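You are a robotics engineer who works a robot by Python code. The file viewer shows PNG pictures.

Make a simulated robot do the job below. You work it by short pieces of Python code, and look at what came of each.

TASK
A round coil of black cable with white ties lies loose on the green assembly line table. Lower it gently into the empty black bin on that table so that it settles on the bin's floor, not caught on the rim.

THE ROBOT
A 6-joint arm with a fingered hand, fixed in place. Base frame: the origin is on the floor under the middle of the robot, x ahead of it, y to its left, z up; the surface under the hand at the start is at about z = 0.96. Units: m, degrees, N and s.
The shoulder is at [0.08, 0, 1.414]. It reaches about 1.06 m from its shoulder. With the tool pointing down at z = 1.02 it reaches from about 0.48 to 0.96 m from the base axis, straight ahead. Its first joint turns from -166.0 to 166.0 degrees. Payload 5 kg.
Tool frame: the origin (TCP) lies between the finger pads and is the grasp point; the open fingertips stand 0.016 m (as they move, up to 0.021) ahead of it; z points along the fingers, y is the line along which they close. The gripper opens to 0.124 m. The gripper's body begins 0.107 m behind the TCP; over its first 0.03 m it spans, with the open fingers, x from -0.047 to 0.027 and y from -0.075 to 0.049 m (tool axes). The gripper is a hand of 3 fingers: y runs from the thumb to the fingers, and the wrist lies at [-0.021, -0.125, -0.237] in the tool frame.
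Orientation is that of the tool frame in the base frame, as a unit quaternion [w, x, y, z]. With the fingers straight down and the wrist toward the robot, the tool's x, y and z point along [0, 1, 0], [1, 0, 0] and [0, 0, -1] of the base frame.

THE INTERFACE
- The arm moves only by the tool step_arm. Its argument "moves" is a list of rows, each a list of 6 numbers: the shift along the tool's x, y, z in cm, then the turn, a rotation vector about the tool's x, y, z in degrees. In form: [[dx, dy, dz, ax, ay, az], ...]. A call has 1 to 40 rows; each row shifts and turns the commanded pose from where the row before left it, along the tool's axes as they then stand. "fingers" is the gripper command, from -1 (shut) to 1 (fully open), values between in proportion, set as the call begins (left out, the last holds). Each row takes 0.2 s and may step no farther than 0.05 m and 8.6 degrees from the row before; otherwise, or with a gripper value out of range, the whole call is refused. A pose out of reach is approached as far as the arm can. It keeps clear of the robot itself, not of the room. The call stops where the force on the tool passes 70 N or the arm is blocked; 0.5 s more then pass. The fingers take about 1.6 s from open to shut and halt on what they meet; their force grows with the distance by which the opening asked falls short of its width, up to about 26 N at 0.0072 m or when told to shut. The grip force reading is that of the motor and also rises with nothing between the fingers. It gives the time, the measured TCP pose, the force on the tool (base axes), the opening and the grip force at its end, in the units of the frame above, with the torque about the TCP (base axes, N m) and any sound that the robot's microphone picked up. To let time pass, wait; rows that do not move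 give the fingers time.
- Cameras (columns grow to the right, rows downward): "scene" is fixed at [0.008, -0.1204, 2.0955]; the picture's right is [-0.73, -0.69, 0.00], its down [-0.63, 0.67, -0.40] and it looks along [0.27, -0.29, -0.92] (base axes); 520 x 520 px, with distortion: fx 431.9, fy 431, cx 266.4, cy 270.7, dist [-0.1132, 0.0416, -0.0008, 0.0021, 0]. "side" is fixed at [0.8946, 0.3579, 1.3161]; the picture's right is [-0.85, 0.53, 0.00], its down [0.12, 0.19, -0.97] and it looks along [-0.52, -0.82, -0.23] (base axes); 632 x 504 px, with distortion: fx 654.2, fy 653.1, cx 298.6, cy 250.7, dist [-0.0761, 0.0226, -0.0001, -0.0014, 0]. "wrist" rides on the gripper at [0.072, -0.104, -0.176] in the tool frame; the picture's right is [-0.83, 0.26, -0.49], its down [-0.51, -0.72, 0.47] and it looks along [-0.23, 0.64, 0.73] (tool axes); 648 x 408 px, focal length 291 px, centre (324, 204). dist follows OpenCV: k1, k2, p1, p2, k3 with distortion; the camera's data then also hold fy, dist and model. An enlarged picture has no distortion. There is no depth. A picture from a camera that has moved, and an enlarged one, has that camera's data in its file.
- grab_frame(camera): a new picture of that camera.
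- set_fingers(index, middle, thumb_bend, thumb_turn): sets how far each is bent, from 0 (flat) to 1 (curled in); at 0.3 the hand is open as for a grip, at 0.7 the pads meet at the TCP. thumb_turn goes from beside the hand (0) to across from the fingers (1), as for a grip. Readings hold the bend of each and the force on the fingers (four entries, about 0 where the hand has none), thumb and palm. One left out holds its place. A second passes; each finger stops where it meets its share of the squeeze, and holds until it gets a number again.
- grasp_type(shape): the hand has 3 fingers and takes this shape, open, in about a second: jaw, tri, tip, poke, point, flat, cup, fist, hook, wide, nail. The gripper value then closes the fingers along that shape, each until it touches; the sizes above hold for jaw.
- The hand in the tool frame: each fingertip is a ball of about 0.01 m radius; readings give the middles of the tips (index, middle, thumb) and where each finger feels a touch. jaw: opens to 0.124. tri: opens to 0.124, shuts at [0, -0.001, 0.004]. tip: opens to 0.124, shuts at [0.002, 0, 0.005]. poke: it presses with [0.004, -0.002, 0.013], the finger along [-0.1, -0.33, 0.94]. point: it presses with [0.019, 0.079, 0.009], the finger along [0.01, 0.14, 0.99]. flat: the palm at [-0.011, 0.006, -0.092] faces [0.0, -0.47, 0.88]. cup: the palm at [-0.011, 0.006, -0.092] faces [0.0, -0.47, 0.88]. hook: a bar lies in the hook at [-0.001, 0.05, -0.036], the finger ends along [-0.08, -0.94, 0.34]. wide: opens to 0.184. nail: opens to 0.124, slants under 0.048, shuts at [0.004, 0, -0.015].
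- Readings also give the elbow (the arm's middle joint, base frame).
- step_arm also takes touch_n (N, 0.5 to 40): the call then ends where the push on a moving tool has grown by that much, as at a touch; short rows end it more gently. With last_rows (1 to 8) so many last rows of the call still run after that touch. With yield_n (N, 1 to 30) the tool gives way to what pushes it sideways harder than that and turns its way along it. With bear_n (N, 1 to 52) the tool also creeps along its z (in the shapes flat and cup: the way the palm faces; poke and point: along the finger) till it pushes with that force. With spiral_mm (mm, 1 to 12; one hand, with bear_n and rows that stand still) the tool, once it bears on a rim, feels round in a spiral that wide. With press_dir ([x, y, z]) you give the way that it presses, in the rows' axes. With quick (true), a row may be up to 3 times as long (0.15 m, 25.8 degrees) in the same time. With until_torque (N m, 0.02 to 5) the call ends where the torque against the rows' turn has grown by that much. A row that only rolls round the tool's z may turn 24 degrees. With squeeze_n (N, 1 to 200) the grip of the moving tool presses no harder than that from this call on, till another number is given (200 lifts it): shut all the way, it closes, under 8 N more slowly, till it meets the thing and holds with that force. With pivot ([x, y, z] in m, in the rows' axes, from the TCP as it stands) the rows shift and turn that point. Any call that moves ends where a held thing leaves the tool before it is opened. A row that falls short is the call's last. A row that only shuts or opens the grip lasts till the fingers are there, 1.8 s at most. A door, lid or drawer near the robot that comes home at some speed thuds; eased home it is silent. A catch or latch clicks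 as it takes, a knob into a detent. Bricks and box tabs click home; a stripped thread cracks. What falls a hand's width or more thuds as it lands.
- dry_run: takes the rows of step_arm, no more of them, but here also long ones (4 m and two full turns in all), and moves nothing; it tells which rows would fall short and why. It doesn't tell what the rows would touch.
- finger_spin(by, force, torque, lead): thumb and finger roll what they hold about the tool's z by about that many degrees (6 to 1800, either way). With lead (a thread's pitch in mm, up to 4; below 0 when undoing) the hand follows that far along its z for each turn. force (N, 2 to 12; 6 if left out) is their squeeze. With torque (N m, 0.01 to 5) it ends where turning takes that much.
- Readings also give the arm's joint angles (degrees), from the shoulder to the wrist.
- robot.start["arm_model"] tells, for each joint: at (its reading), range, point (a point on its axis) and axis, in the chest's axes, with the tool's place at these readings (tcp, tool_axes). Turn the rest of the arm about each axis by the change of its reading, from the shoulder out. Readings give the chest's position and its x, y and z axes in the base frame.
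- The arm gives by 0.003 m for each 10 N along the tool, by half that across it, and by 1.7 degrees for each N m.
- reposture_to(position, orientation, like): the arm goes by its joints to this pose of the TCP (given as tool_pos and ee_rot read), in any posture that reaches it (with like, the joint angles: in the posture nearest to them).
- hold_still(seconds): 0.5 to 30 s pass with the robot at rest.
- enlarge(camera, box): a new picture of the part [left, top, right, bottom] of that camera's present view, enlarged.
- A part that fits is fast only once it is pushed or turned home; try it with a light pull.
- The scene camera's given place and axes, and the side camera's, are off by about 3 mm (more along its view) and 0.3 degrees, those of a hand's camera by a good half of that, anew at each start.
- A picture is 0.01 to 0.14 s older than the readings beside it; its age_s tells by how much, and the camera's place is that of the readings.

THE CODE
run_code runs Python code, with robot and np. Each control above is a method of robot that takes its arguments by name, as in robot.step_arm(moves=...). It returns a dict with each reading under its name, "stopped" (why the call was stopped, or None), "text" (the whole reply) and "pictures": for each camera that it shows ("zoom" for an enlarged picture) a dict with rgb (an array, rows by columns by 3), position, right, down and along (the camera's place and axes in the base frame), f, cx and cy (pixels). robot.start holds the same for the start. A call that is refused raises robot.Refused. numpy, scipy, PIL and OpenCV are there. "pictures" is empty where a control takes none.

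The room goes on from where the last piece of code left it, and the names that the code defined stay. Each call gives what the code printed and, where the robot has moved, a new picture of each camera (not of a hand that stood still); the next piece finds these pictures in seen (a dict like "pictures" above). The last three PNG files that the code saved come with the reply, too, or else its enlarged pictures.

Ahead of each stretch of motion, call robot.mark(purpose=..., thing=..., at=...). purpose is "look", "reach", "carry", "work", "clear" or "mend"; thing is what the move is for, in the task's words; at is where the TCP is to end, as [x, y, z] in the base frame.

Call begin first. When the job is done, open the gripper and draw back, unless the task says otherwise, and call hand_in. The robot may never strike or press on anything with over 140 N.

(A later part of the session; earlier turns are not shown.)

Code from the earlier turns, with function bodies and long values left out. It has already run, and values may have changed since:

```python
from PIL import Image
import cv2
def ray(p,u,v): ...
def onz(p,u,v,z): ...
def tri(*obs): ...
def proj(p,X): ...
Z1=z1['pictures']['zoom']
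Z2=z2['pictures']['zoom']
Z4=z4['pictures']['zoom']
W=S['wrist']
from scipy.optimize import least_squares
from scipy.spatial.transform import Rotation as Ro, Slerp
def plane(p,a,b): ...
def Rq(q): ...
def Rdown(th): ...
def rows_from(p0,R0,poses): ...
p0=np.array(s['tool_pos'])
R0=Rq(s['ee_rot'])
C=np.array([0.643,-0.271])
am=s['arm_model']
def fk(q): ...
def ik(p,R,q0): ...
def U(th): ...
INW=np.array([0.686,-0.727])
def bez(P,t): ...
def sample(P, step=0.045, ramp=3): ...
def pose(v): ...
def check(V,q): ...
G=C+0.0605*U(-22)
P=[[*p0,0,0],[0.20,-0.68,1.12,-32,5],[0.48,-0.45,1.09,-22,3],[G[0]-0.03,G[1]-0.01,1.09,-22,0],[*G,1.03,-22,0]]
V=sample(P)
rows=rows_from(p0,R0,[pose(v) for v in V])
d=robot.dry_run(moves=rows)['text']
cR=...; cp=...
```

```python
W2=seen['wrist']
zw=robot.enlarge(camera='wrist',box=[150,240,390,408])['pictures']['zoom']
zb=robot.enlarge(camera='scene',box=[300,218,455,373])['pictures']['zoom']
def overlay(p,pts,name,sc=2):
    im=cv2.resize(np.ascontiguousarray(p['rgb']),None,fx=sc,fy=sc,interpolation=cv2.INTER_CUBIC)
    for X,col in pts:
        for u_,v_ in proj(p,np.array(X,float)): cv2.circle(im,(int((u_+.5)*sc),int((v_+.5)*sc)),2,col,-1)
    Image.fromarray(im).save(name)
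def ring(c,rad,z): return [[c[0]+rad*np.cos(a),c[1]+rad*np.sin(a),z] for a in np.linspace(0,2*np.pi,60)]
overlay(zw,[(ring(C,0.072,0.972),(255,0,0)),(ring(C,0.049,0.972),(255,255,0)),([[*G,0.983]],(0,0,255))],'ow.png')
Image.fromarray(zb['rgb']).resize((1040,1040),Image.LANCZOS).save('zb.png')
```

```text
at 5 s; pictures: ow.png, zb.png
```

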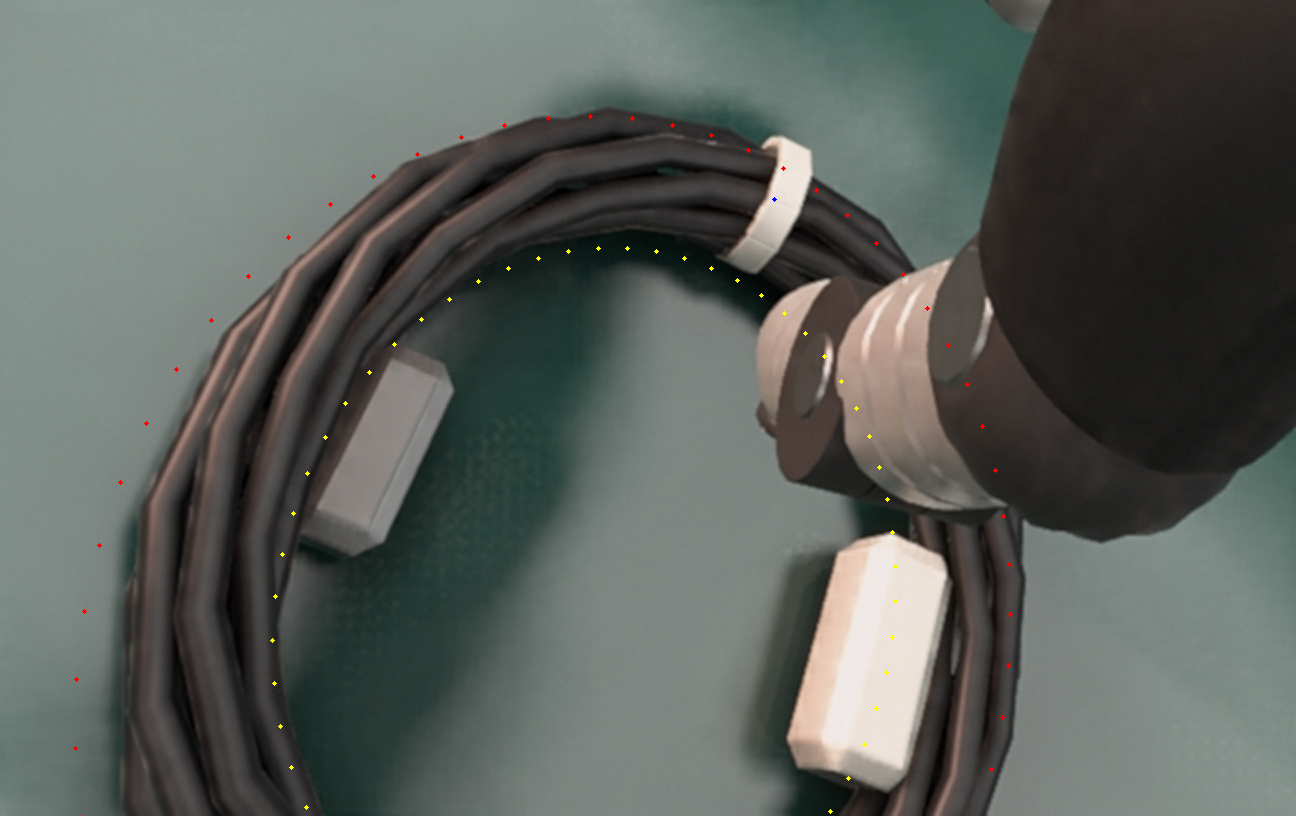

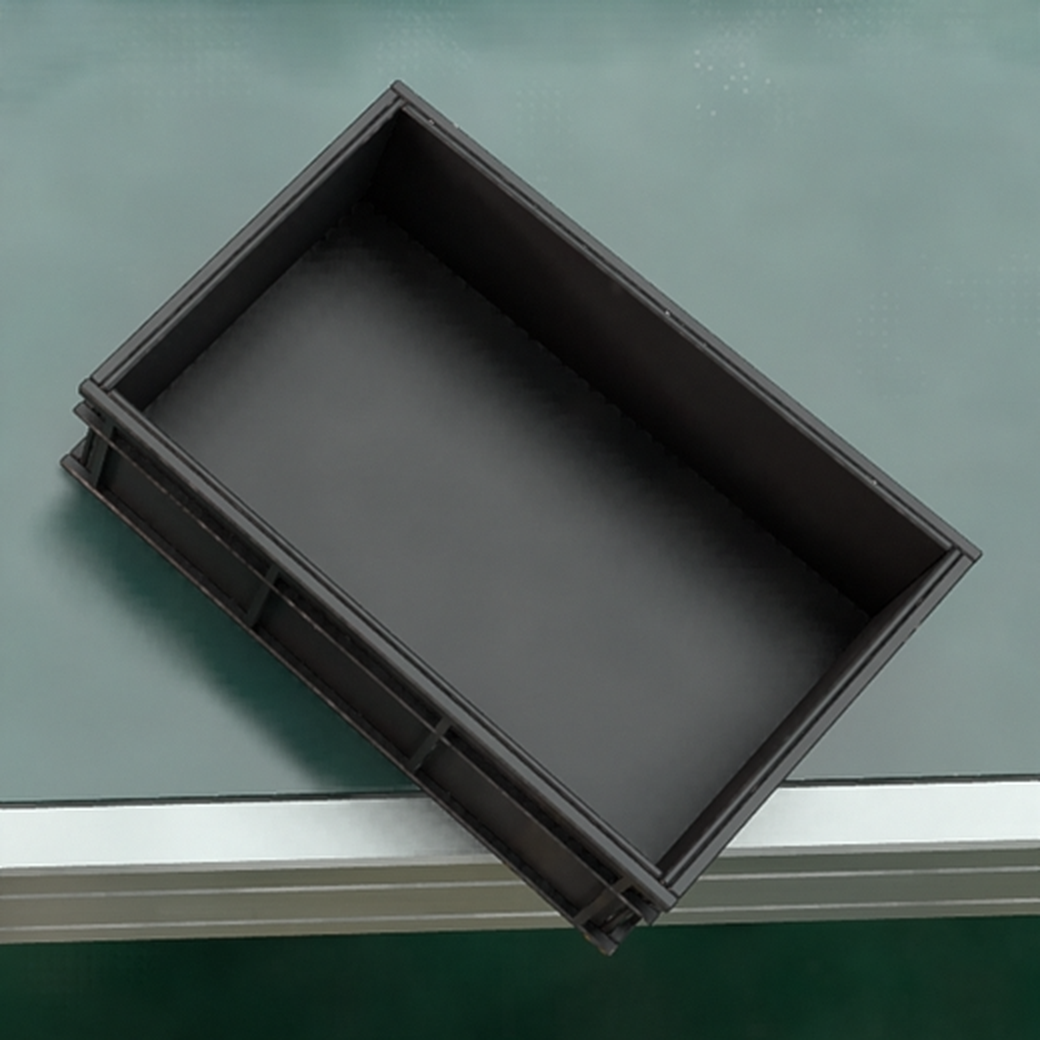

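```python
print('tie',tri((zw,785/2,190/2),(Z2,110,229)), tri((zw,785/2,190/2),(Z1,215,145)))
print('plug',tri((zw,895/2,655/2),(Z2,316,153)))
out=[(610,108),(500,130),(405,165),(290,268),(225,335),(145,500),(125,640),(122,790),(730,128),(880,218),(1024,570),(1012,740)]
inn=[(630,232),(520,245),(440,295),(300,545),(282,640),(300,760),(715,255)]
for z in (0.968,0.972,0.976):
  for P_ in (out,inn):
    Q=np.array([onz(zw,a/2,b/2,z) for a,b in P_])[:,:2]
    f=least_squares(lambda a:np.linalg.norm(Q-a[:2],axis=1)-a[2],[.64,-.27,.06]);print(z,f.x,np.abs(f.fun).max())
oc=np.array([onz(zb,a/2,b/2,1.05) for a,b in [(397,79),(984,553),(668,908),(78,386)]]);print(oc,oc.mean(0))
ic=np.array([onz(zb,a/2,b/2,1.05) for a,b in [(402,108),(947,551),(660,872),(113,388)]]);print(ic,ic.mean(0))
print([tri((zb,397/2,79/2),(Z4,70/2,347/2)),tri((zb,984/2,553/2),(Z4,793/2,261/2)),tri((zb,668/2,908/2),(Z4,1212/2,358/2))])
print('wrist start inner',[onz(W,a/2,b/2,1.05) for a,b in [(346,244),(565,380),(338,800)]])
print('wrist start outer',[onz(W,a/2,b/2,1.05) for a,b in [(344,227),(581,379)]])
```

```text
tie (array([ 0.7018, -0.2966,  0.9828]), [np.float64(0.0009686679613173587), np.float64(0.0009686679613173748)]) (array([ 0.6988, -0.2937,  0.9837]), [np.float64(0.002295373706402381), np.float64(0.0022953737064023015)])
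plug (array([ 0.6293, -0.3136,  0.9828]), [np.float64(0.0007155805071465581), np.float64(0.0007155805071468493)])
0.968 [ 0.6452 -0.2768  0.0728] 0.0011142001280432107
0.968 [ 0.6455 -0.2739  0.0502] 0.0013010355451761949
0.972 [ 0.6449 -0.2753  0.0716] 0.0010955837045512756
0.972 [ 0.6452 -0.2725  0.0493] 0.0012792972400626768
0.976 [ 0.6447 -0.2738  0.0704] 0.0010769672314357992
0.976 [ 0.6449 -0.271   0.0485] 0.0012575589235901963
[[ 0.2158 -0.7197  1.05  ]
 [-0.0837 -0.7114  1.05  ]
 [-0.0768 -0.5124  1.05  ]
 [ 0.2216 -0.5209  1.05  ]] [ 0.0692 -0.6161  1.05  ]
[[ 0.2057 -0.7103  1.05  ]
 [-0.0727 -0.7021  1.05  ]
 [-0.0666 -0.5214  1.05  ]
 [ 0.2108 -0.5299  1.05  ]] [ 0.0693 -0.6159  1.05  ]
[(array([ 0.2173, -0.7212,  1.05  ]), [np.float64(0.0018350842036359428), np.float64(0.001835084203636057)]), (array([-0.0819, -0.7147,  1.0488]), [np.float64(0.0029695029592810103), np.float64(0.0029695029592810424)]), (array([-0.0754, -0.5142,  1.0506]), [np.float64(0.0023466623502140325), np.float64(0.0023466623502140325)])]
wrist start inner [array([ 0.2096, -0.5341,  1.05  ]), array([ 0.2061, -0.7111,  1.05  ]), array([-0.0716, -0.7062,  1.05  ])]
wrist start outer [array([ 0.2219, -0.5249,  1.05  ]), array([ 0.2152, -0.7217,  1.05  ])]
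at 5 s; pictures: none, as the robot has not moved
```

```python
def go(V,**k):
    global cp,cR
    rows=rows_from(cp,cR,[pose(v) for v in V])
    r=robot.step_arm(moves=rows,**k);print(r['text'])
    if r['stopped']: cp,cR=np.array(r['tool_pos']),Rq(r['ee_rot'])
    else: cp,cR=pose(V[-1])
    return r
G=np.array([0.7012,-0.2968])
robot.mark(purpose='reach',thing='coil of black cable',at=[float(G[0]),float(G[1]),0.978])
r=go([[G[0]-.001,G[1]+.001,1.018,-22],[*G,1.0,-22],[*G,0.988,-22]])
if not r['stopped']:
    r=go([[*G,z,-22] for z in (0.984,0.981,0.978)],touch_n=4)
zz=robot.enlarge(camera='side',box=[50,330,270,490])
```

```text
time: 5.9
tool_pos: [0.7016, -0.298, 0.9891]
ee_rot: [-0.001, 0.83, 0.558, -0.003]
ft_force: [0.0, -0.4, -0.1]
torque: [0.0, 0.01, 0.01]
opening: 0.0556
finger_force: 0.0
shape: jaw
bend: [0.52, 0.52, 0.51, 1.0]
finger forces: [0.0, 0.0, 0.0, 0.0, 0.0, 0.0]
fingertips: [[0.008, 0.0373, 0.0054], [-0.0149, 0.0385, 0.0052], [-0.0011, -0.0383, 0.003]]
joint angles: [28.4, 28.6, 0.0, 93.0, 3.6, -84.9, -5.5]
elbow: [0.2865, -0.11, 1.0693]
joints allow a turn about the tool's z of: [100.0, -100.0]
chest position: [0.0001, -0.0012, 1.4128]
chest axes: [[1.0, 0.0, 0.0], [0.0, 1.0, 0.0], [0.0, 0.0, 1.0]]
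time: 7.0
tool_pos: [0.7005, -0.2983, 0.977]
ee_rot: [-0.001, 0.83, 0.558, -0.003]
ft_force: [-1.2, 0.5, 0.2]
torque: [-0.03, -0.01, 0.03]
opening: 0.0556
finger_force: 0.0
shape: jaw
bend: [0.52, 0.52, 0.51, 1.0]
finger forces: [0.1, 0.0, 0.1, 0.0, 0.0, 0.0]
fingertips: [[0.008, 0.0373, 0.0054], [-0.0149, 0.0385, 0.0052], [-0.0011, -0.0383, 0.003]]
joint angles: [28.5, 27.9, 0.0, 92.2, 3.7, -83.5, -5.6]
elbow: [0.2804, -0.1095, 1.0689]
joints allow a turn about the tool's z of: [110.0, -100.0]
chest position: [0.0002, -0.0012, 1.4128]
chest axes: [[1.0, 0.0, 0.0], [0.0, 1.0, 0.0], [0.0, 0.0, 1.0]]
at 7 s; pictures: scene, wrist, side, 017_zoom.png
```

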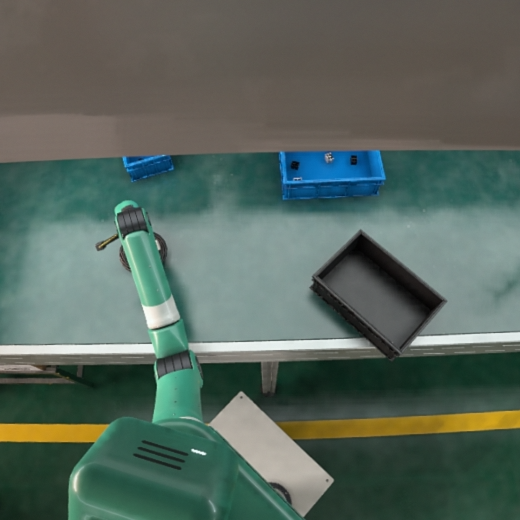

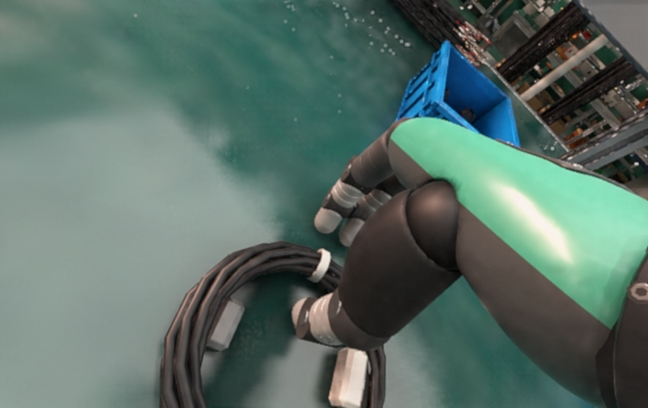

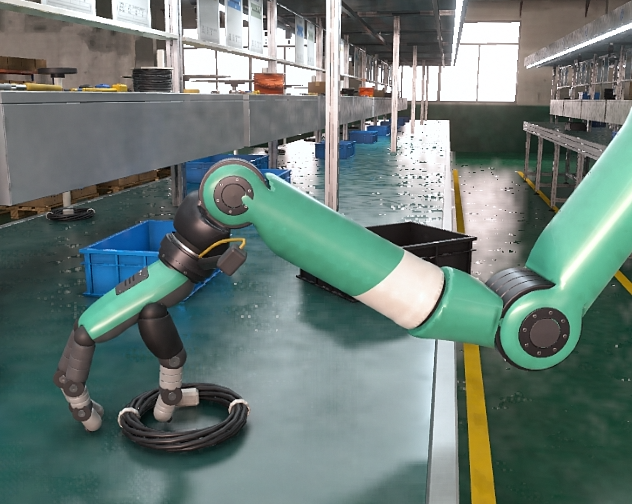

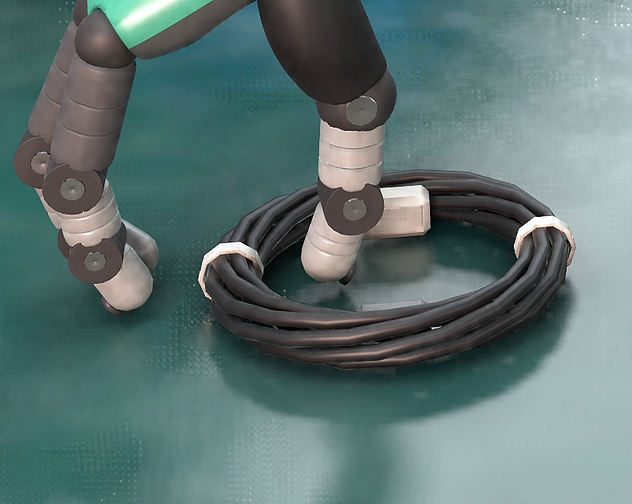

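```python
r=robot.step_arm(moves=[[0]*6],fingers=-1);print(r['text'])
zz=robot.enlarge(camera='side',box=[50,330,270,490])
```

```text
time: 9.8
tool_pos: [0.7006, -0.2984, 0.9774]
ee_rot: [0.0, 0.83, 0.558, -0.002]
ft_force: [-0.2, -0.2, 0.7]
mean force: [-0.02, -0.14, -0.01]
torque: [-0.04, -0.08, 0.02]
opening: 0.0151
finger_force: 25.7
shape: jaw
bend: [0.67, 0.67, 0.62, 1.0]
finger forces: [15.6, 8.3, 0.0, 0.0, 23.8, 0.0]
fingertips: [[0.0079, 0.0143, 0.0046], [-0.0142, 0.0152, 0.0048], [0.0003, -0.0224, 0.0036]]
touch: [[0.0077, 0.0085, 0.0044], [-0.0147, 0.0076, 0.0049], [0.0003, -0.0144, 0.0037]]
joint angles: [28.5, 27.9, 0.0, 92.3, 3.7, -83.4, -5.6]
elbow: [0.2827, -0.109, 1.0664]
joints allow a turn about the tool's z of: [110.0, -100.0]
chest position: [0.0002, -0.0013, 1.4128]
chest axes: [[1.0, 0.0, -0.0001], [0.0, 1.0, 0.0], [0.0001, 0.0, 1.0]]
at 10 s; pictures: scene, wrist, side, 020_zoom.png
```

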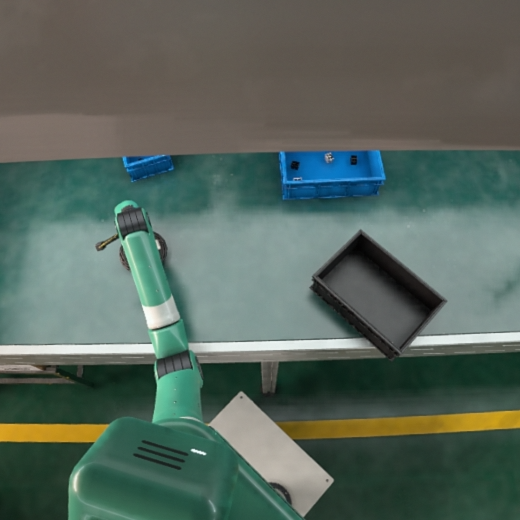

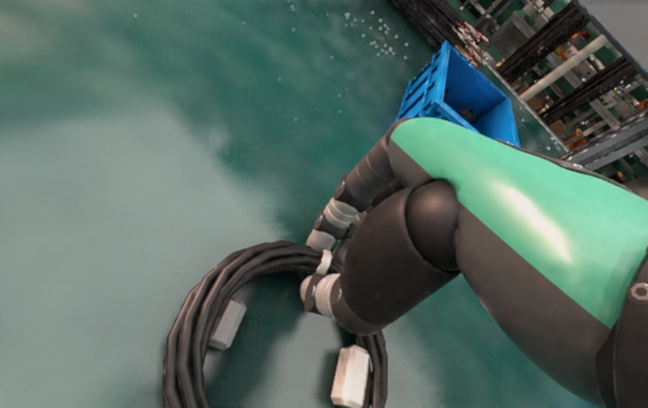

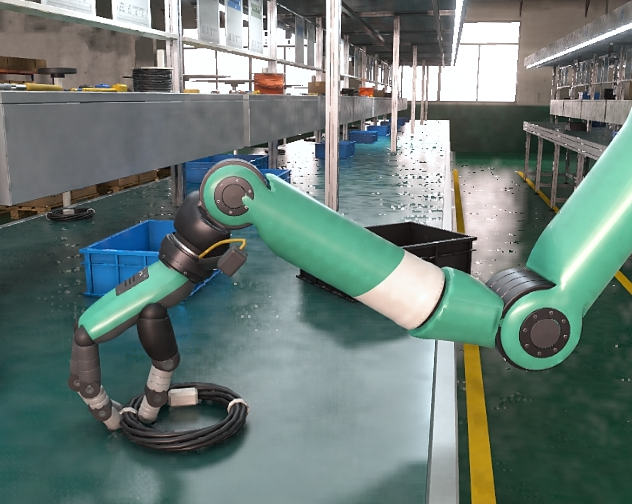

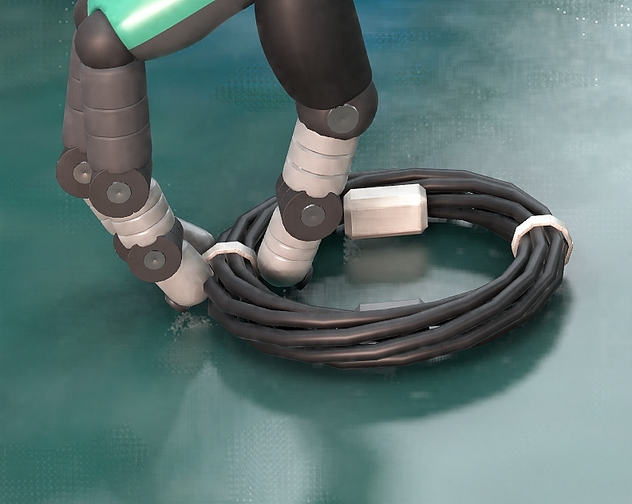

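```python
robot.mark(purpose='carry',thing='coil of black cable',at=[0.125,-0.641,0.983])
r=go([[*G,0.984,-22],[*G,0.995,-22],[G[0]-.002,G[1],1.012,-22],[G[0]-.006,G[1]-.001,1.03,-22],[G[0]-.010,G[1]-.003,1.04,-22]])
zz=robot.enlarge(camera='side',box=[50,290,290,480])
```

```text
time: 11.3
tool_pos: [0.6908, -0.3016, 1.041]
ee_rot: [0.001, 0.829, 0.559, -0.001]
ft_force: [-0.6, 0.2, -0.9]
torque: [-0.01, -0.06, -0.01]
opening: 0.0151
finger_force: 26.0
shape: jaw
bend: [0.67, 0.67, 0.62, 1.0]
finger forces: [15.5, 8.3, 0.0, 0.1, 23.7, 0.1]
fingertips: [[0.0079, 0.0143, 0.0046], [-0.0142, 0.0152, 0.0048], [0.0003, -0.0224, 0.0036]]
touch: [[0.0078, 0.0084, 0.0052], [-0.0156, 0.008, 0.0045], [0.0005, -0.0145, 0.0038]]
joint angles: [29.2, 31.1, 0.0, 97.7, 4.1, -92.1, -5.7]
elbow: [0.2985, -0.1199, 1.0791]
joints allow a turn about the tool's z of: [90.0, -120.0]
chest position: [0.0002, -0.0013, 1.4128]
chest axes: [[1.0, 0.0, -0.0001], [0.0, 1.0, 0.0001], [0.0001, -0.0001, 1.0]]
at 11 s; pictures: scene, wrist, side, 023_zoom.png
```

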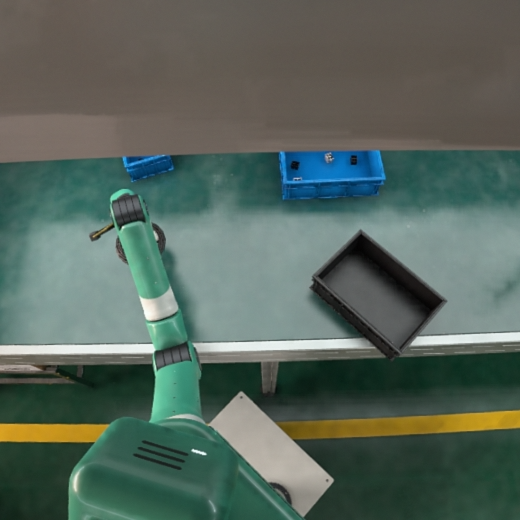

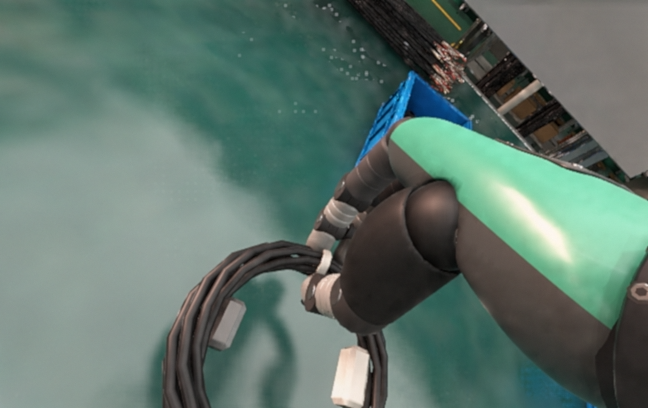

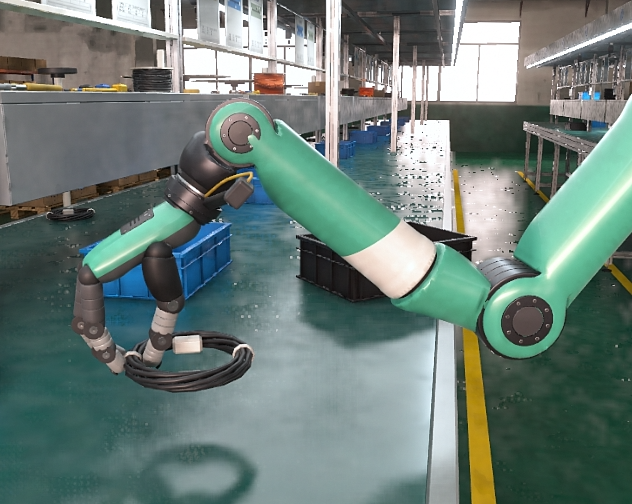

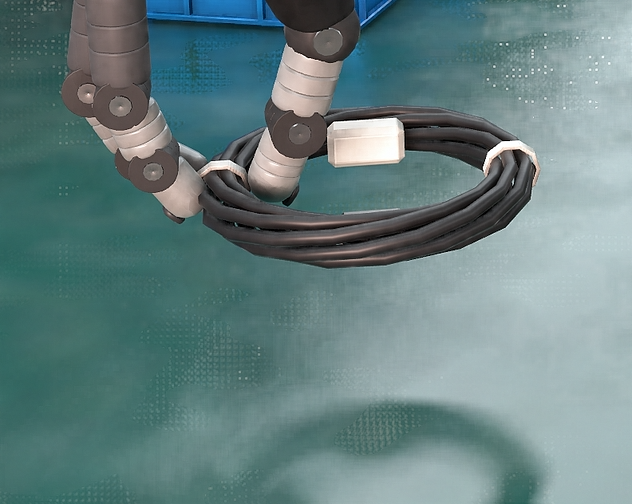

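```python
zw=robot.enlarge(camera='wrist',box=[150,230,390,408])['pictures']['zoom']
tp=np.array(r['tool_pos']);tR=Rq(r['ee_rot'])
Wn=seen['wrist']
Q=np.array([onz(Wn,a,b,tp[2]-0.005) for a,b in [(279,241),(245,249),(215,268),(186,294),(165,345),(163,400),(386,350),(386,400)]])[:,:2]
f=least_squares(lambda a:np.linalg.norm(Q-a[:2],axis=1)-0.0716,[.63,-.28]);print(f.x,f.fun)
off=tR.inv().apply(np.r_[f.x,tp[2]-0.005]-tp);print('coil centre in tool',off)
Bc=np.array([0.058,-0.617]);B=Bc-Rdown(-22).apply(off)[:2];print(B)
P=[[*cp,-22,0],[0.65,-0.32,1.115,-22,0],[0.42,-0.50,1.108,-22,0],[B[0]+0.10,B[1]+0.03,1.106,-22,0],[*B,1.10,-22,0]]
V=sample(P,step=0.04,ramp=4);q=check(V,np.array(r['joint angles']))
d=robot.dry_run(moves=rows_from(cp,cR,[pose(v) for v in V]))['text'];print(d)
if d.startswith('every row') and abs(off[1]+0.064)<0.008 and abs(off[0])<0.008:
    robot.mark(purpose='carry',thing='coil of black cable',at=[float(B[0]),float(B[1]),0.983])
    r=go(V)
    zs=robot.enlarge(camera='side',box=[285,150,485,310])['pictures']['zoom']
    zb2=robot.enlarge(camera='scene',box=[300,200,470,370])['pictures']['zoom']
```

```text
[ 0.635  -0.2776] [ 0.0004 -0.0006 -0.0011  0.0013  0.0004 -0.0009 -0.0001 -0.0001]
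coil centre in tool [ 0.0013 -0.0607  0.005 ]
[ 0.1138 -0.641 ]
[  0.687  -0.302   1.047 -22.      0.   ] [ 30.  31.  99.   5. -93.  -6.] hand inward [0.774 0.765] [1.08 1.16]
[  0.675  -0.309   1.058 -22.      0.   ] [ 31.  31. 101.   5. -95.  -7.] hand inward [0.772 0.762] [1.09 1.17]
[  0.656  -0.322   1.07  -22.      0.   ] [ 33.  31. 103.   7. -98.  -8.] hand inward [0.768 0.758] [1.1  1.18]
[  0.628  -0.341   1.08  -22.      0.   ] [  36.   31.  106.    9. -101.  -10.] hand inward [0.763 0.753] [1.11 1.19]
[  0.597  -0.363   1.088 -22.      0.   ] [  40.   30.  108.   11. -103.  -12.] hand inward [0.757 0.747] [1.12 1.2 ]
[  0.565  -0.385   1.094 -22.      0.   ] [  45.   30.  110.   14. -105.  -15.] hand inward [0.751 0.742] [1.12 1.2 ]
[  0.532  -0.407   1.098 -22.      0.   ] [  49.   30.  111.   17. -107.  -17.] hand inward [0.745 0.736] [1.13 1.21]
[  0.5    -0.429   1.101 -22.      0.   ] [  54.   30.  112.   19. -108.  -20.] hand inward [0.739 0.729] [1.13 1.21]
[  0.467  -0.451   1.103 -22.      0.   ] [  58.   30.  112.   22. -110.  -22.] hand inward [0.732 0.722] [1.13 1.21]
[  0.434  -0.472   1.104 -22.      0.   ] [  63.   30.  112.   25. -111.  -25.] hand inward [0.725 0.715] [1.13 1.21]
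[  0.401  -0.494   1.105 -22.      0.   ] [  67.   31.  111.   27. -111.  -28.] hand inward [0.717 0.708] [1.14 1.22]
[  0.367  -0.514   1.106 -22.      0.   ] [  71.   32.  110.   30. -112.  -31.] hand inward [0.709 0.7  ] [1.14 1.22]
[  0.334  -0.534   1.106 -22.      0.   ] [  76.   33.  108.   32. -113.  -34.] hand inward [0.701 0.691] [1.14 1.22]
[  0.299  -0.554   1.105 -22.      0.   ] [  80.   34.  105.   34. -113.  -37.] hand inward [0.692 0.682] [1.14 1.22]
[  0.265  -0.573   1.105 -22.      0.   ] [  84.   35.  103.   35. -113.  -40.] hand inward [0.682 0.673] [1.13 1.21]
[  0.23   -0.591   1.104 -22.      0.   ] [  87.   37.   99.   37. -114.  -43.] hand inward [0.671 0.662] [1.13 1.21]
[  0.195  -0.609   1.103 -22.      0.   ] [  91.   38.   96.   38. -114.  -47.] hand inward [0.66 0.65] [1.13 1.21]
[  0.163  -0.623   1.102 -22.      0.   ] [  94.   40.   92.   39. -114.  -50.] hand inward [0.648 0.639] [1.13 1.21]
[  0.139  -0.633   1.101 -22.      0.   ] [  96.   41.   90.   39. -114.  -52.] hand inward [0.639 0.629] [1.13 1.21]
[  0.122  -0.638   1.1   -22.      0.   ] [  98.   42.   88.   39. -113.  -54.] hand inward [0.631 0.622] [1.13 1.21]
[  0.114  -0.641   1.1   -22.      0.   ] [  98.   43.   87.   40. -113.  -55.] hand inward [0.628 0.618] [1.13 1.21]
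every row is in reach
fingertips at the last pose, as now bent (base frame): [[0.129, -0.639, 1.097], [0.122, -0.661, 1.097], [0.093, -0.633, 1.099]]
time: 15.9
tool_pos: [0.1139, -0.6416, 1.1046]
ee_rot: [0.001, 0.829, 0.559, -0.001]
ft_force: [-0.1, -0.2, -2.0]
torque: [0.0, -0.06, -0.02]
opening: 0.0142
finger_force: 25.9
shape: jaw
bend: [0.67, 0.67, 0.62, 1.0]
finger forces: [16.3, 7.9, 0.0, 0.1, 24.3, 0.0]
fingertips: [[0.0094, 0.0141, 0.005], [-0.0152, 0.0147, 0.0035], [0.0011, -0.0223, 0.0026]]
touch: [[0.01, 0.0084, 0.0051], [-0.0147, 0.0077, 0.0052], [0.0002, -0.014, 0.0028]]
joint angles: [98.3, 42.8, 0.0, 87.0, 39.6, -113.5, -54.7]
elbow: [0.0338, -0.3088, 1.1325]
joints allow a turn about the tool's z of: [120.0, 0.0]
chest position: [-0.0, -0.0014, 1.4128]
chest axes: [[1.0, 0.0, 0.0001], [0.0, 1.0, 0.0001], [-0.0001, -0.0001, 1.0]]
at 16 s; pictures: scene, wrist, side, 025_zoom.png, 028_zoom.png, 029_zoom.png
```

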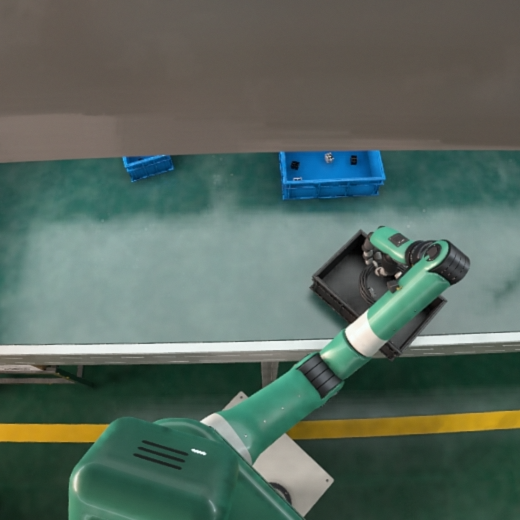

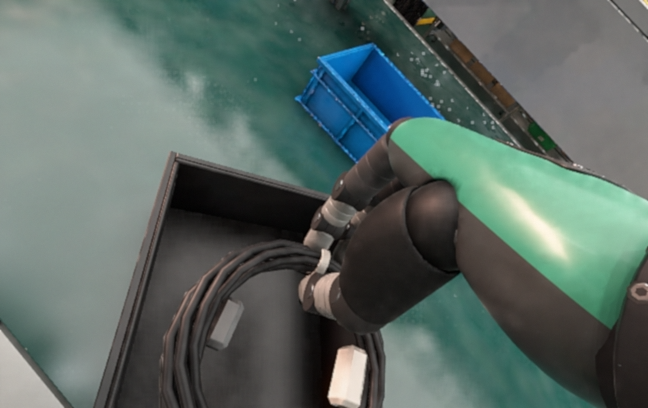

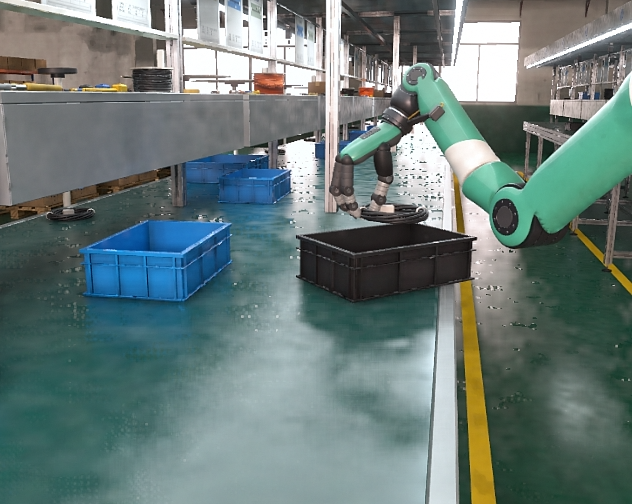

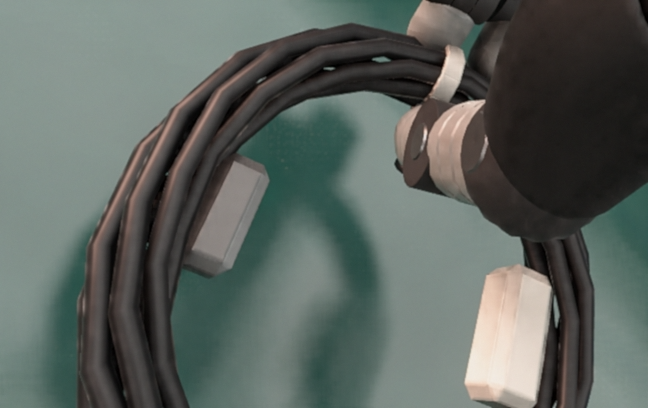

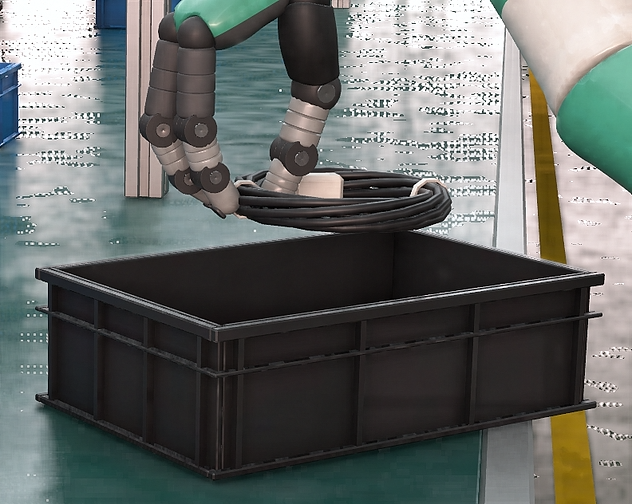

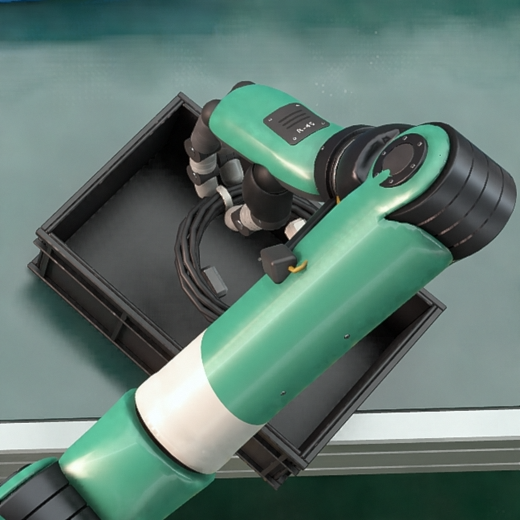

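```python
Wn=seen['wrist'];tp=np.array(r['tool_pos']);tR=Rq(r['ee_rot'])
cc=tp+tR.apply(off);print('coil centre',cc)
print('inner corner',onz(Wn,178,163,1.05),'outer',onz(Wn,171,151,1.05),'inner edge',onz(Wn,111,406,1.05),onz(Wn,320,200,1.05))
icb=ic+np.array([0.001,-0.002,0])
edges=np.vstack([np.linspace(icb[i],icb[(i+1)%4],25) for i in range(4)])
overlay(Wn,[(edges,(255,0,0)),(ring(cc,0.072,cc[2]),(255,255,0)),(ring(cc,0.072,1.05),(0,255,255))],'ow.png')
print(check([[*B,0.98,-22]],np.array(r['joint angles'])))
```

```text
coil centre [ 0.0581 -0.6176  1.0996]
inner corner [ 0.2101 -0.5317  1.05  ] outer [ 0.2209 -0.5243  1.05  ] inner edge [ 0.0369 -0.5271  1.05  ] [ 0.2066 -0.6723  1.05  ]
[  0.114  -0.641   0.98  -22.   ] [  98.   35.   80.   37. -102.  -64.] hand inward [0.628 0.618] [1.01 1.09]
[  98.3536   34.9095   -0.       80.4955   36.779  -102.3777  -63.9855]
at 16 s; pictures: ow.png
```

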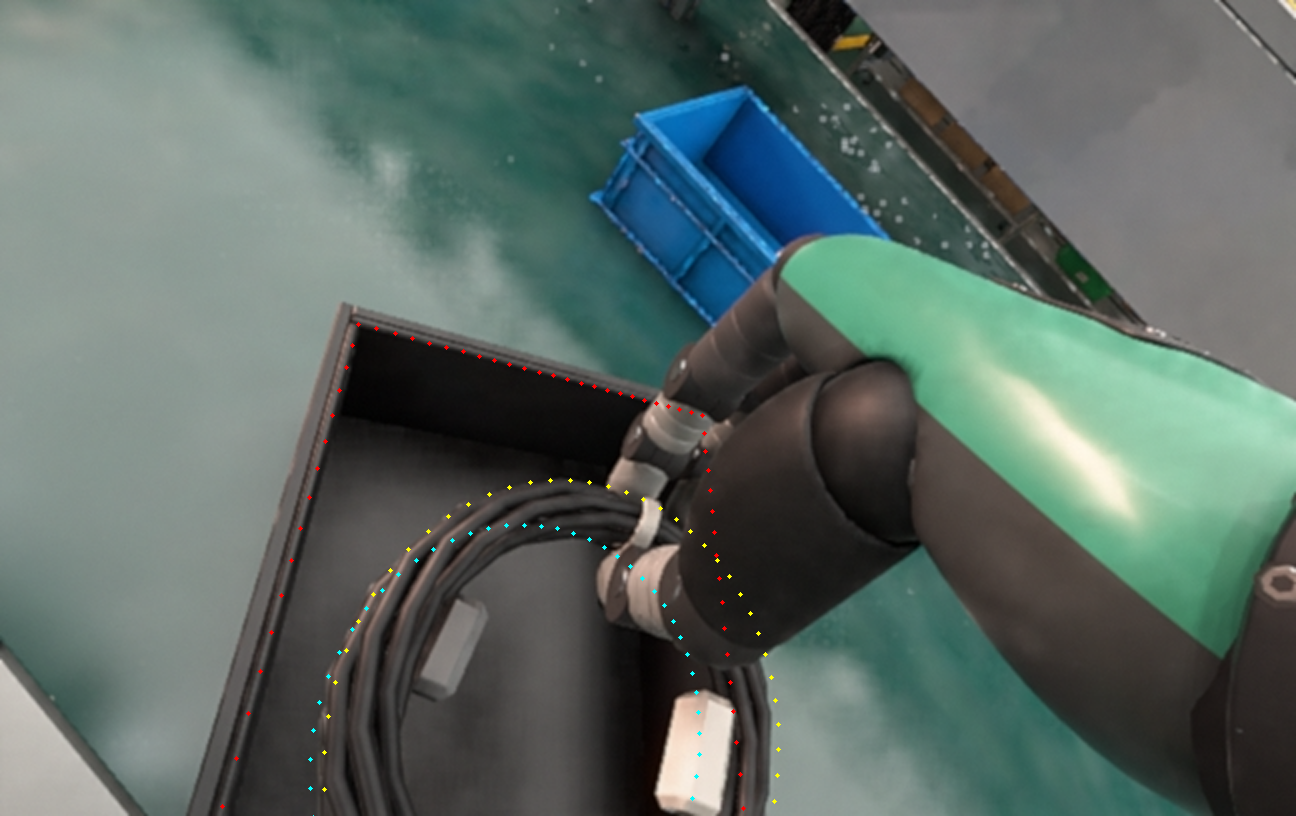

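```python
r=go([[*B,z,-22] for z in (1.093,1.08,1.062,1.044,1.027,1.013,1.004,0.999)])
if not r['stopped']:
    r=go([[*B,float(z),-22] for z in np.arange(0.996,0.9735,-0.002)],touch_n=2.5)
zb2=robot.enlarge(camera='scene',box=[300,210,460,370])['pictures']['zoom']
```

```text
time: 17.9
tool_pos: [0.1131, -0.6412, 1.0004]
ee_rot: [0.001, 0.829, 0.559, -0.001]
ft_force: [0.5, 0.2, -2.2]
torque: [-0.03, -0.04, -0.03]
opening: 0.0144
finger_force: 25.8
shape: jaw
bend: [0.67, 0.68, 0.62, 1.0]
finger forces: [17.9, 6.7, 0.0, 0.1, 24.4, 0.0]
fingertips: [[0.0083, 0.0144, 0.0047], [-0.0146, 0.0144, 0.0033], [0.0011, -0.0223, 0.0026]]
touch: [[0.0077, 0.008, 0.0045], [-0.0149, 0.007, 0.0037], [0.0004, -0.0151, 0.0029]]
joint angles: [98.4, 36.1, 0.0, 81.8, 37.0, -104.2, -62.5]
elbow: [0.0406, -0.2728, 1.1018]
joints allow a turn about the tool's z of: [150.0, -30.0]
chest position: [0.0001, -0.0013, 1.4128]
chest axes: [[1.0, 0.0, 0.0], [0.0, 1.0, 0.0001], [0.0, -0.0001, 1.0]]
time: 20.6
tool_pos: [0.1134, -0.6402, 0.982]
ee_rot: [0.0, 0.83, 0.558, -0.003]
ft_force: [-0.2, 0.7, -0.1]
torque: [0.0, 0.03, -0.05]
opening: 0.014
finger_force: 26.0
shape: jaw
bend: [0.67, 0.67, 0.63, 1.0]
finger forces: [17.5, 7.1, 0.0, 0.0, 24.8, 0.0]
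fingertips: [[0.0083, 0.0144, 0.0047], [-0.016, 0.0143, 0.0043], [0.0011, -0.0223, 0.0026]]
touch: [[0.008, 0.0083, 0.005], [-0.0159, 0.0075, 0.005], [0.0007, -0.014, 0.0027]]
joint angles: [98.3, 35.0, 0.0, 80.7, 36.5, -102.5, -63.8]
elbow: [0.0404, -0.2676, 1.0981]
joints allow a turn about the tool's z of: [150.0, -30.0]
chest position: [0.0001, -0.0013, 1.4128]
chest axes: [[1.0, 0.0, 0.0], [0.0, 1.0, 0.0001], [0.0, -0.0001, 1.0]]
stopped in row 11: the force on the tool changed by as much as was asked; the commanded pose now lies on the row's line, as far along as the tool got
at 21 s; pictures: scene, wrist, side, 033_zoom.png
```

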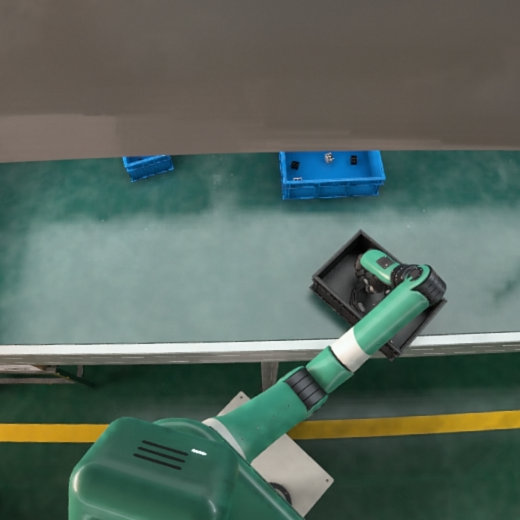

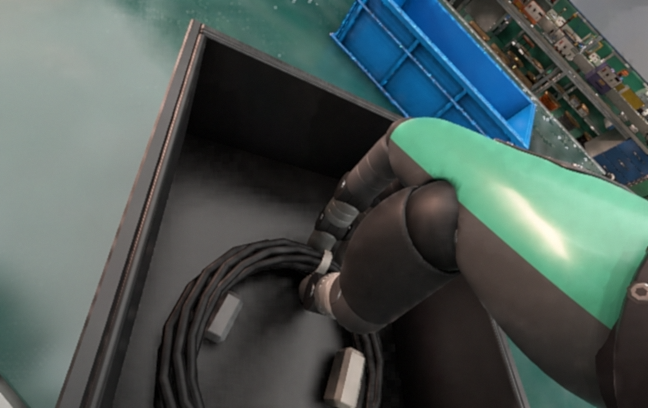

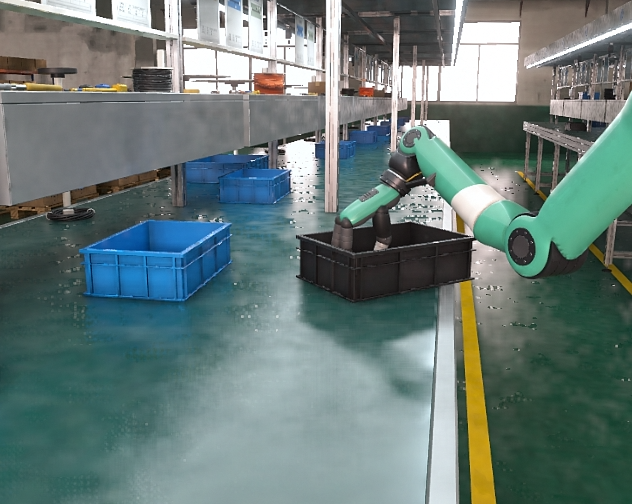

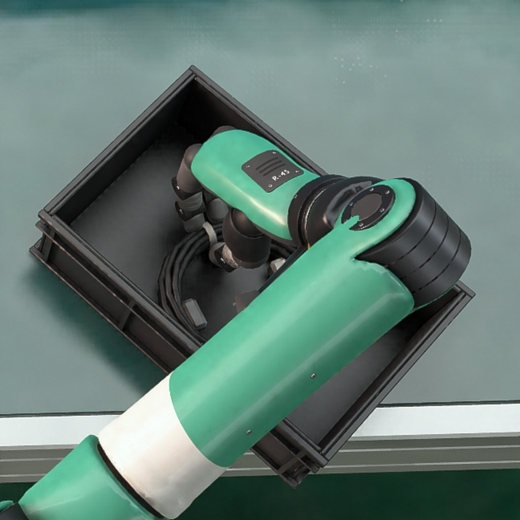

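```python
E=[0.07,-0.725,1.21]
V1=[[*B,z,-22,0] for z in (0.989,1.003,1.025,1.052,1.078)]
V2=sample([[*B,1.078,-22,0],[B[0],B[1]-0.005,1.13,-26,2],[*E,-26,3]],step=0.035,ramp=2)
check(V1+V2,np.array(r['joint angles']))
d=robot.dry_run(moves=rows_from(cp,cR,[pose(v) for v in V1+V2]))['text'];print(d)
if d.startswith('every row'):
    robot.mark(purpose='clear',thing='coil of black cable',at=E)
    r=robot.step_arm(moves=[[0]*6],fingers=-0.25);print(r['text'])
    if r['opening']>0.035 and max(r['finger forces'])<1.5:
        r=go(V1)
        if not r['stopped']: r=go(V2,fingers=1)
    zb2=robot.enlarge(camera='scene',box=[300,210,460,370])['pictures']['zoom']
```

```text
[  0.114  -0.641   0.989 -22.      0.   ] [  98.   35.   81.   37. -103.  -63.] hand inward [0.628 0.618] [1.02 1.1 ]
[  0.114  -0.641   1.003 -22.      0.   ] [  98.   36.   82.   37. -105.  -62.] hand inward [0.628 0.618] [1.03 1.11]
[  0.114  -0.641   1.025 -22.      0.   ] [  98.   37.   84.   38. -107.  -61.] hand inward [0.628 0.618] [1.06 1.14]
[  0.114  -0.641   1.052 -22.      0.   ] [  98.   39.   85.   38. -109.  -58.] hand inward [0.628 0.618] [1.08 1.16]
[  0.114  -0.641   1.078 -22.      0.   ] [  98.   41.   86.   39. -112.  -57.] hand inward [0.628 0.618] [1.11 1.19]
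[  0.113  -0.643   1.09  -22.851   0.438] [  98.   42.   87.   39. -112.  -55.] hand inward [0.629 0.618] [1.12 1.2 ]
[  0.11   -0.651   1.113 -24.094   1.143] [  99.   44.   87.   39. -112.  -54.] hand inward [0.632 0.62 ] [1.14 1.22]
[  0.102  -0.666   1.139 -25.056   1.792] [  99.   47.   85.   39. -113.  -53.] hand inward [0.637 0.625] [1.17 1.25]
[  0.093  -0.683   1.163 -25.608   2.276] [ 100.   51.   81.   39. -112.  -53.] hand inward [0.643 0.63 ] [1.2  1.28]
[  0.083  -0.701   1.185 -25.896   2.651] [ 100.   55.   76.   39. -112.  -54.] hand inward [0.649 0.636] [1.22 1.3 ]
[  0.074  -0.717   1.202 -25.989   2.894] [ 101.   58.   72.   39. -111.  -55.] hand inward [0.654 0.641] [1.24 1.32]
[  0.07   -0.725   1.21  -26.      3.   ] [ 101.   60.   69.   39. -110.  -56.] hand inward [0.657 0.644] [1.24 1.32]
every row is in reach
fingertips at the last pose, as now bent (base frame): [[0.085, -0.726, 1.204], [0.075, -0.747, 1.206], [0.05, -0.716, 1.206]]
time: 22.1
tool_pos: [0.1134, -0.6403, 0.9817]
ee_rot: [0.0, 0.829, 0.559, -0.003]
ft_force: [-0.5, 0.5, -0.5]
mean force: [-0.05, 0.04, 0.12]
torque: [0.0, 0.01, -0.01]
opening: 0.0455
finger_force: 0.0
shape: jaw
bend: [0.55, 0.55, 0.56, 1.0]
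finger forces: [0.0, 0.0, 0.0, 0.1, 0.0, 0.0]
fingertips: [[0.0084, 0.0321, 0.0056], [-0.016, 0.0323, 0.0052], [-0.0003, -0.0338, 0.0042]]
joint angles: [98.3, 35.0, 0.0, 80.6, 36.6, -102.4, -63.9]
elbow: [0.0401, -0.2683, 1.0958]
joints allow a turn about the tool's z of: [150.0, -30.0]
chest position: [0.0001, -0.0013, 1.4128]
chest axes: [[1.0, 0.0, 0.0], [0.0, 1.0, 0.0001], [0.0, -0.0001, 1.0]]
time: 23.6
tool_pos: [0.1136, -0.6431, 1.0781]
ee_rot: [-0.001, 0.83, 0.558, 0.002]
ft_force: [-0.2, 0.3, -0.4]
torque: [0.03, 0.03, 0.02]
opening: 0.0454
finger_force: 0.1
shape: jaw
bend: [0.55, 0.55, 0.56, 1.0]
finger forces: [0.0, 0.0, 0.0, 0.1, 0.0, 0.1]
fingertips: [[0.0084, 0.0321, 0.0056], [-0.016, 0.0323, 0.0052], [-0.0003, -0.0338, 0.0042]]
joint angles: [98.4, 41.2, 0.0, 85.4, 39.0, -111.3, -56.6]
elbow: [0.0361, -0.2972, 1.1269]
joints allow a turn about the tool's z of: [130.0, -10.0]
chest position: [0.0001, -0.0013, 1.4128]
chest axes: [[1.0, 0.0, 0.0], [0.0, 1.0, 0.0001], [0.0, -0.0001, 1.0]]
time: 25.6
tool_pos: [0.0704, -0.7255, 1.2101]
ee_rot: [0.022, 0.848, 0.53, -0.012]
ft_force: [-0.5, 0.1, -0.9]
torque: [0.0, 0.0, 0.01]
opening: 0.1181
finger_force: 0.0
shape: jaw
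bend: [0.32, 0.3, 0.33, 0.97]
finger forces: [0.0, 0.0, 0.1, 0.0, 0.1, 0.0]
fingertips: [[0.0089, 0.0657, 0.005], [-0.0163, 0.0718, 0.005], [0.0004, -0.0736, 0.0016]]
joint angles: [101.0, 60.5, 0.0, 68.6, 39.0, -110.1, -55.7]
elbow: [0.0051, -0.374, 1.2447]
joints allow a turn about the tool's z of: [130.0, -20.0]
chest position: [-0.0, -0.0014, 1.4128]
chest axes: [[1.0, 0.0, 0.0001], [0.0, 1.0, 0.0001], [-0.0001, -0.0001, 1.0]]
at 26 s; pictures: scene, wrist, side, 039_zoom.png
```

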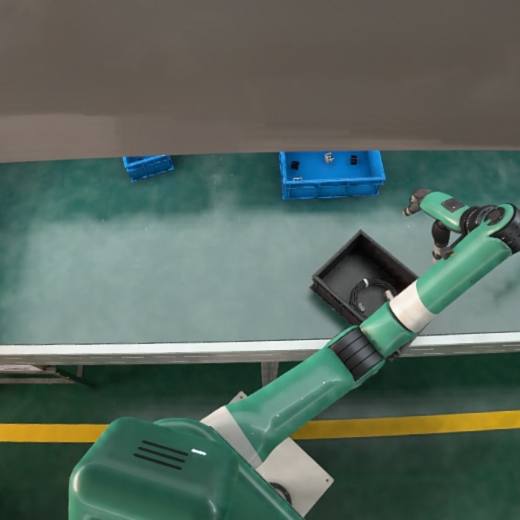

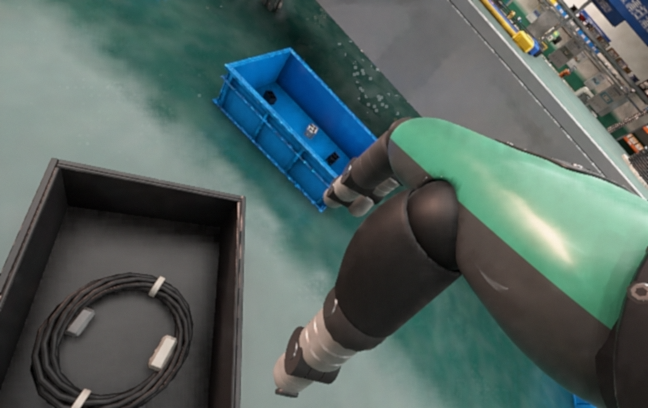

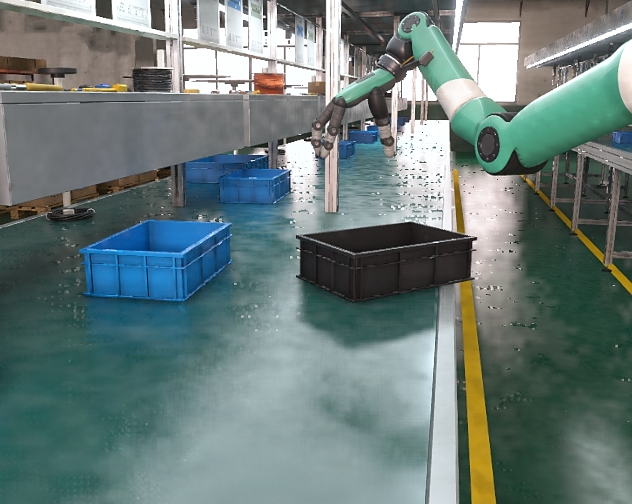

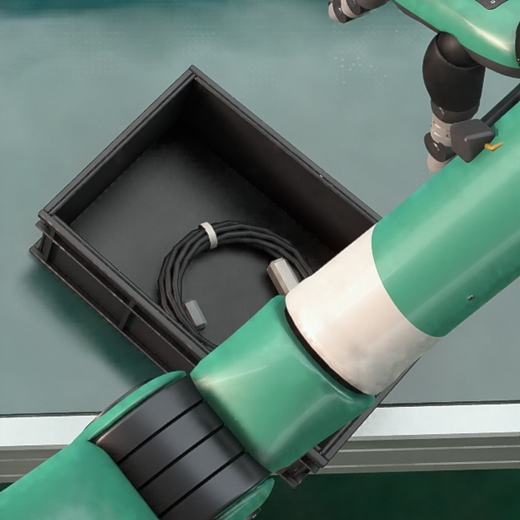

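Request:
hand_in()

```text
Handed in.
```

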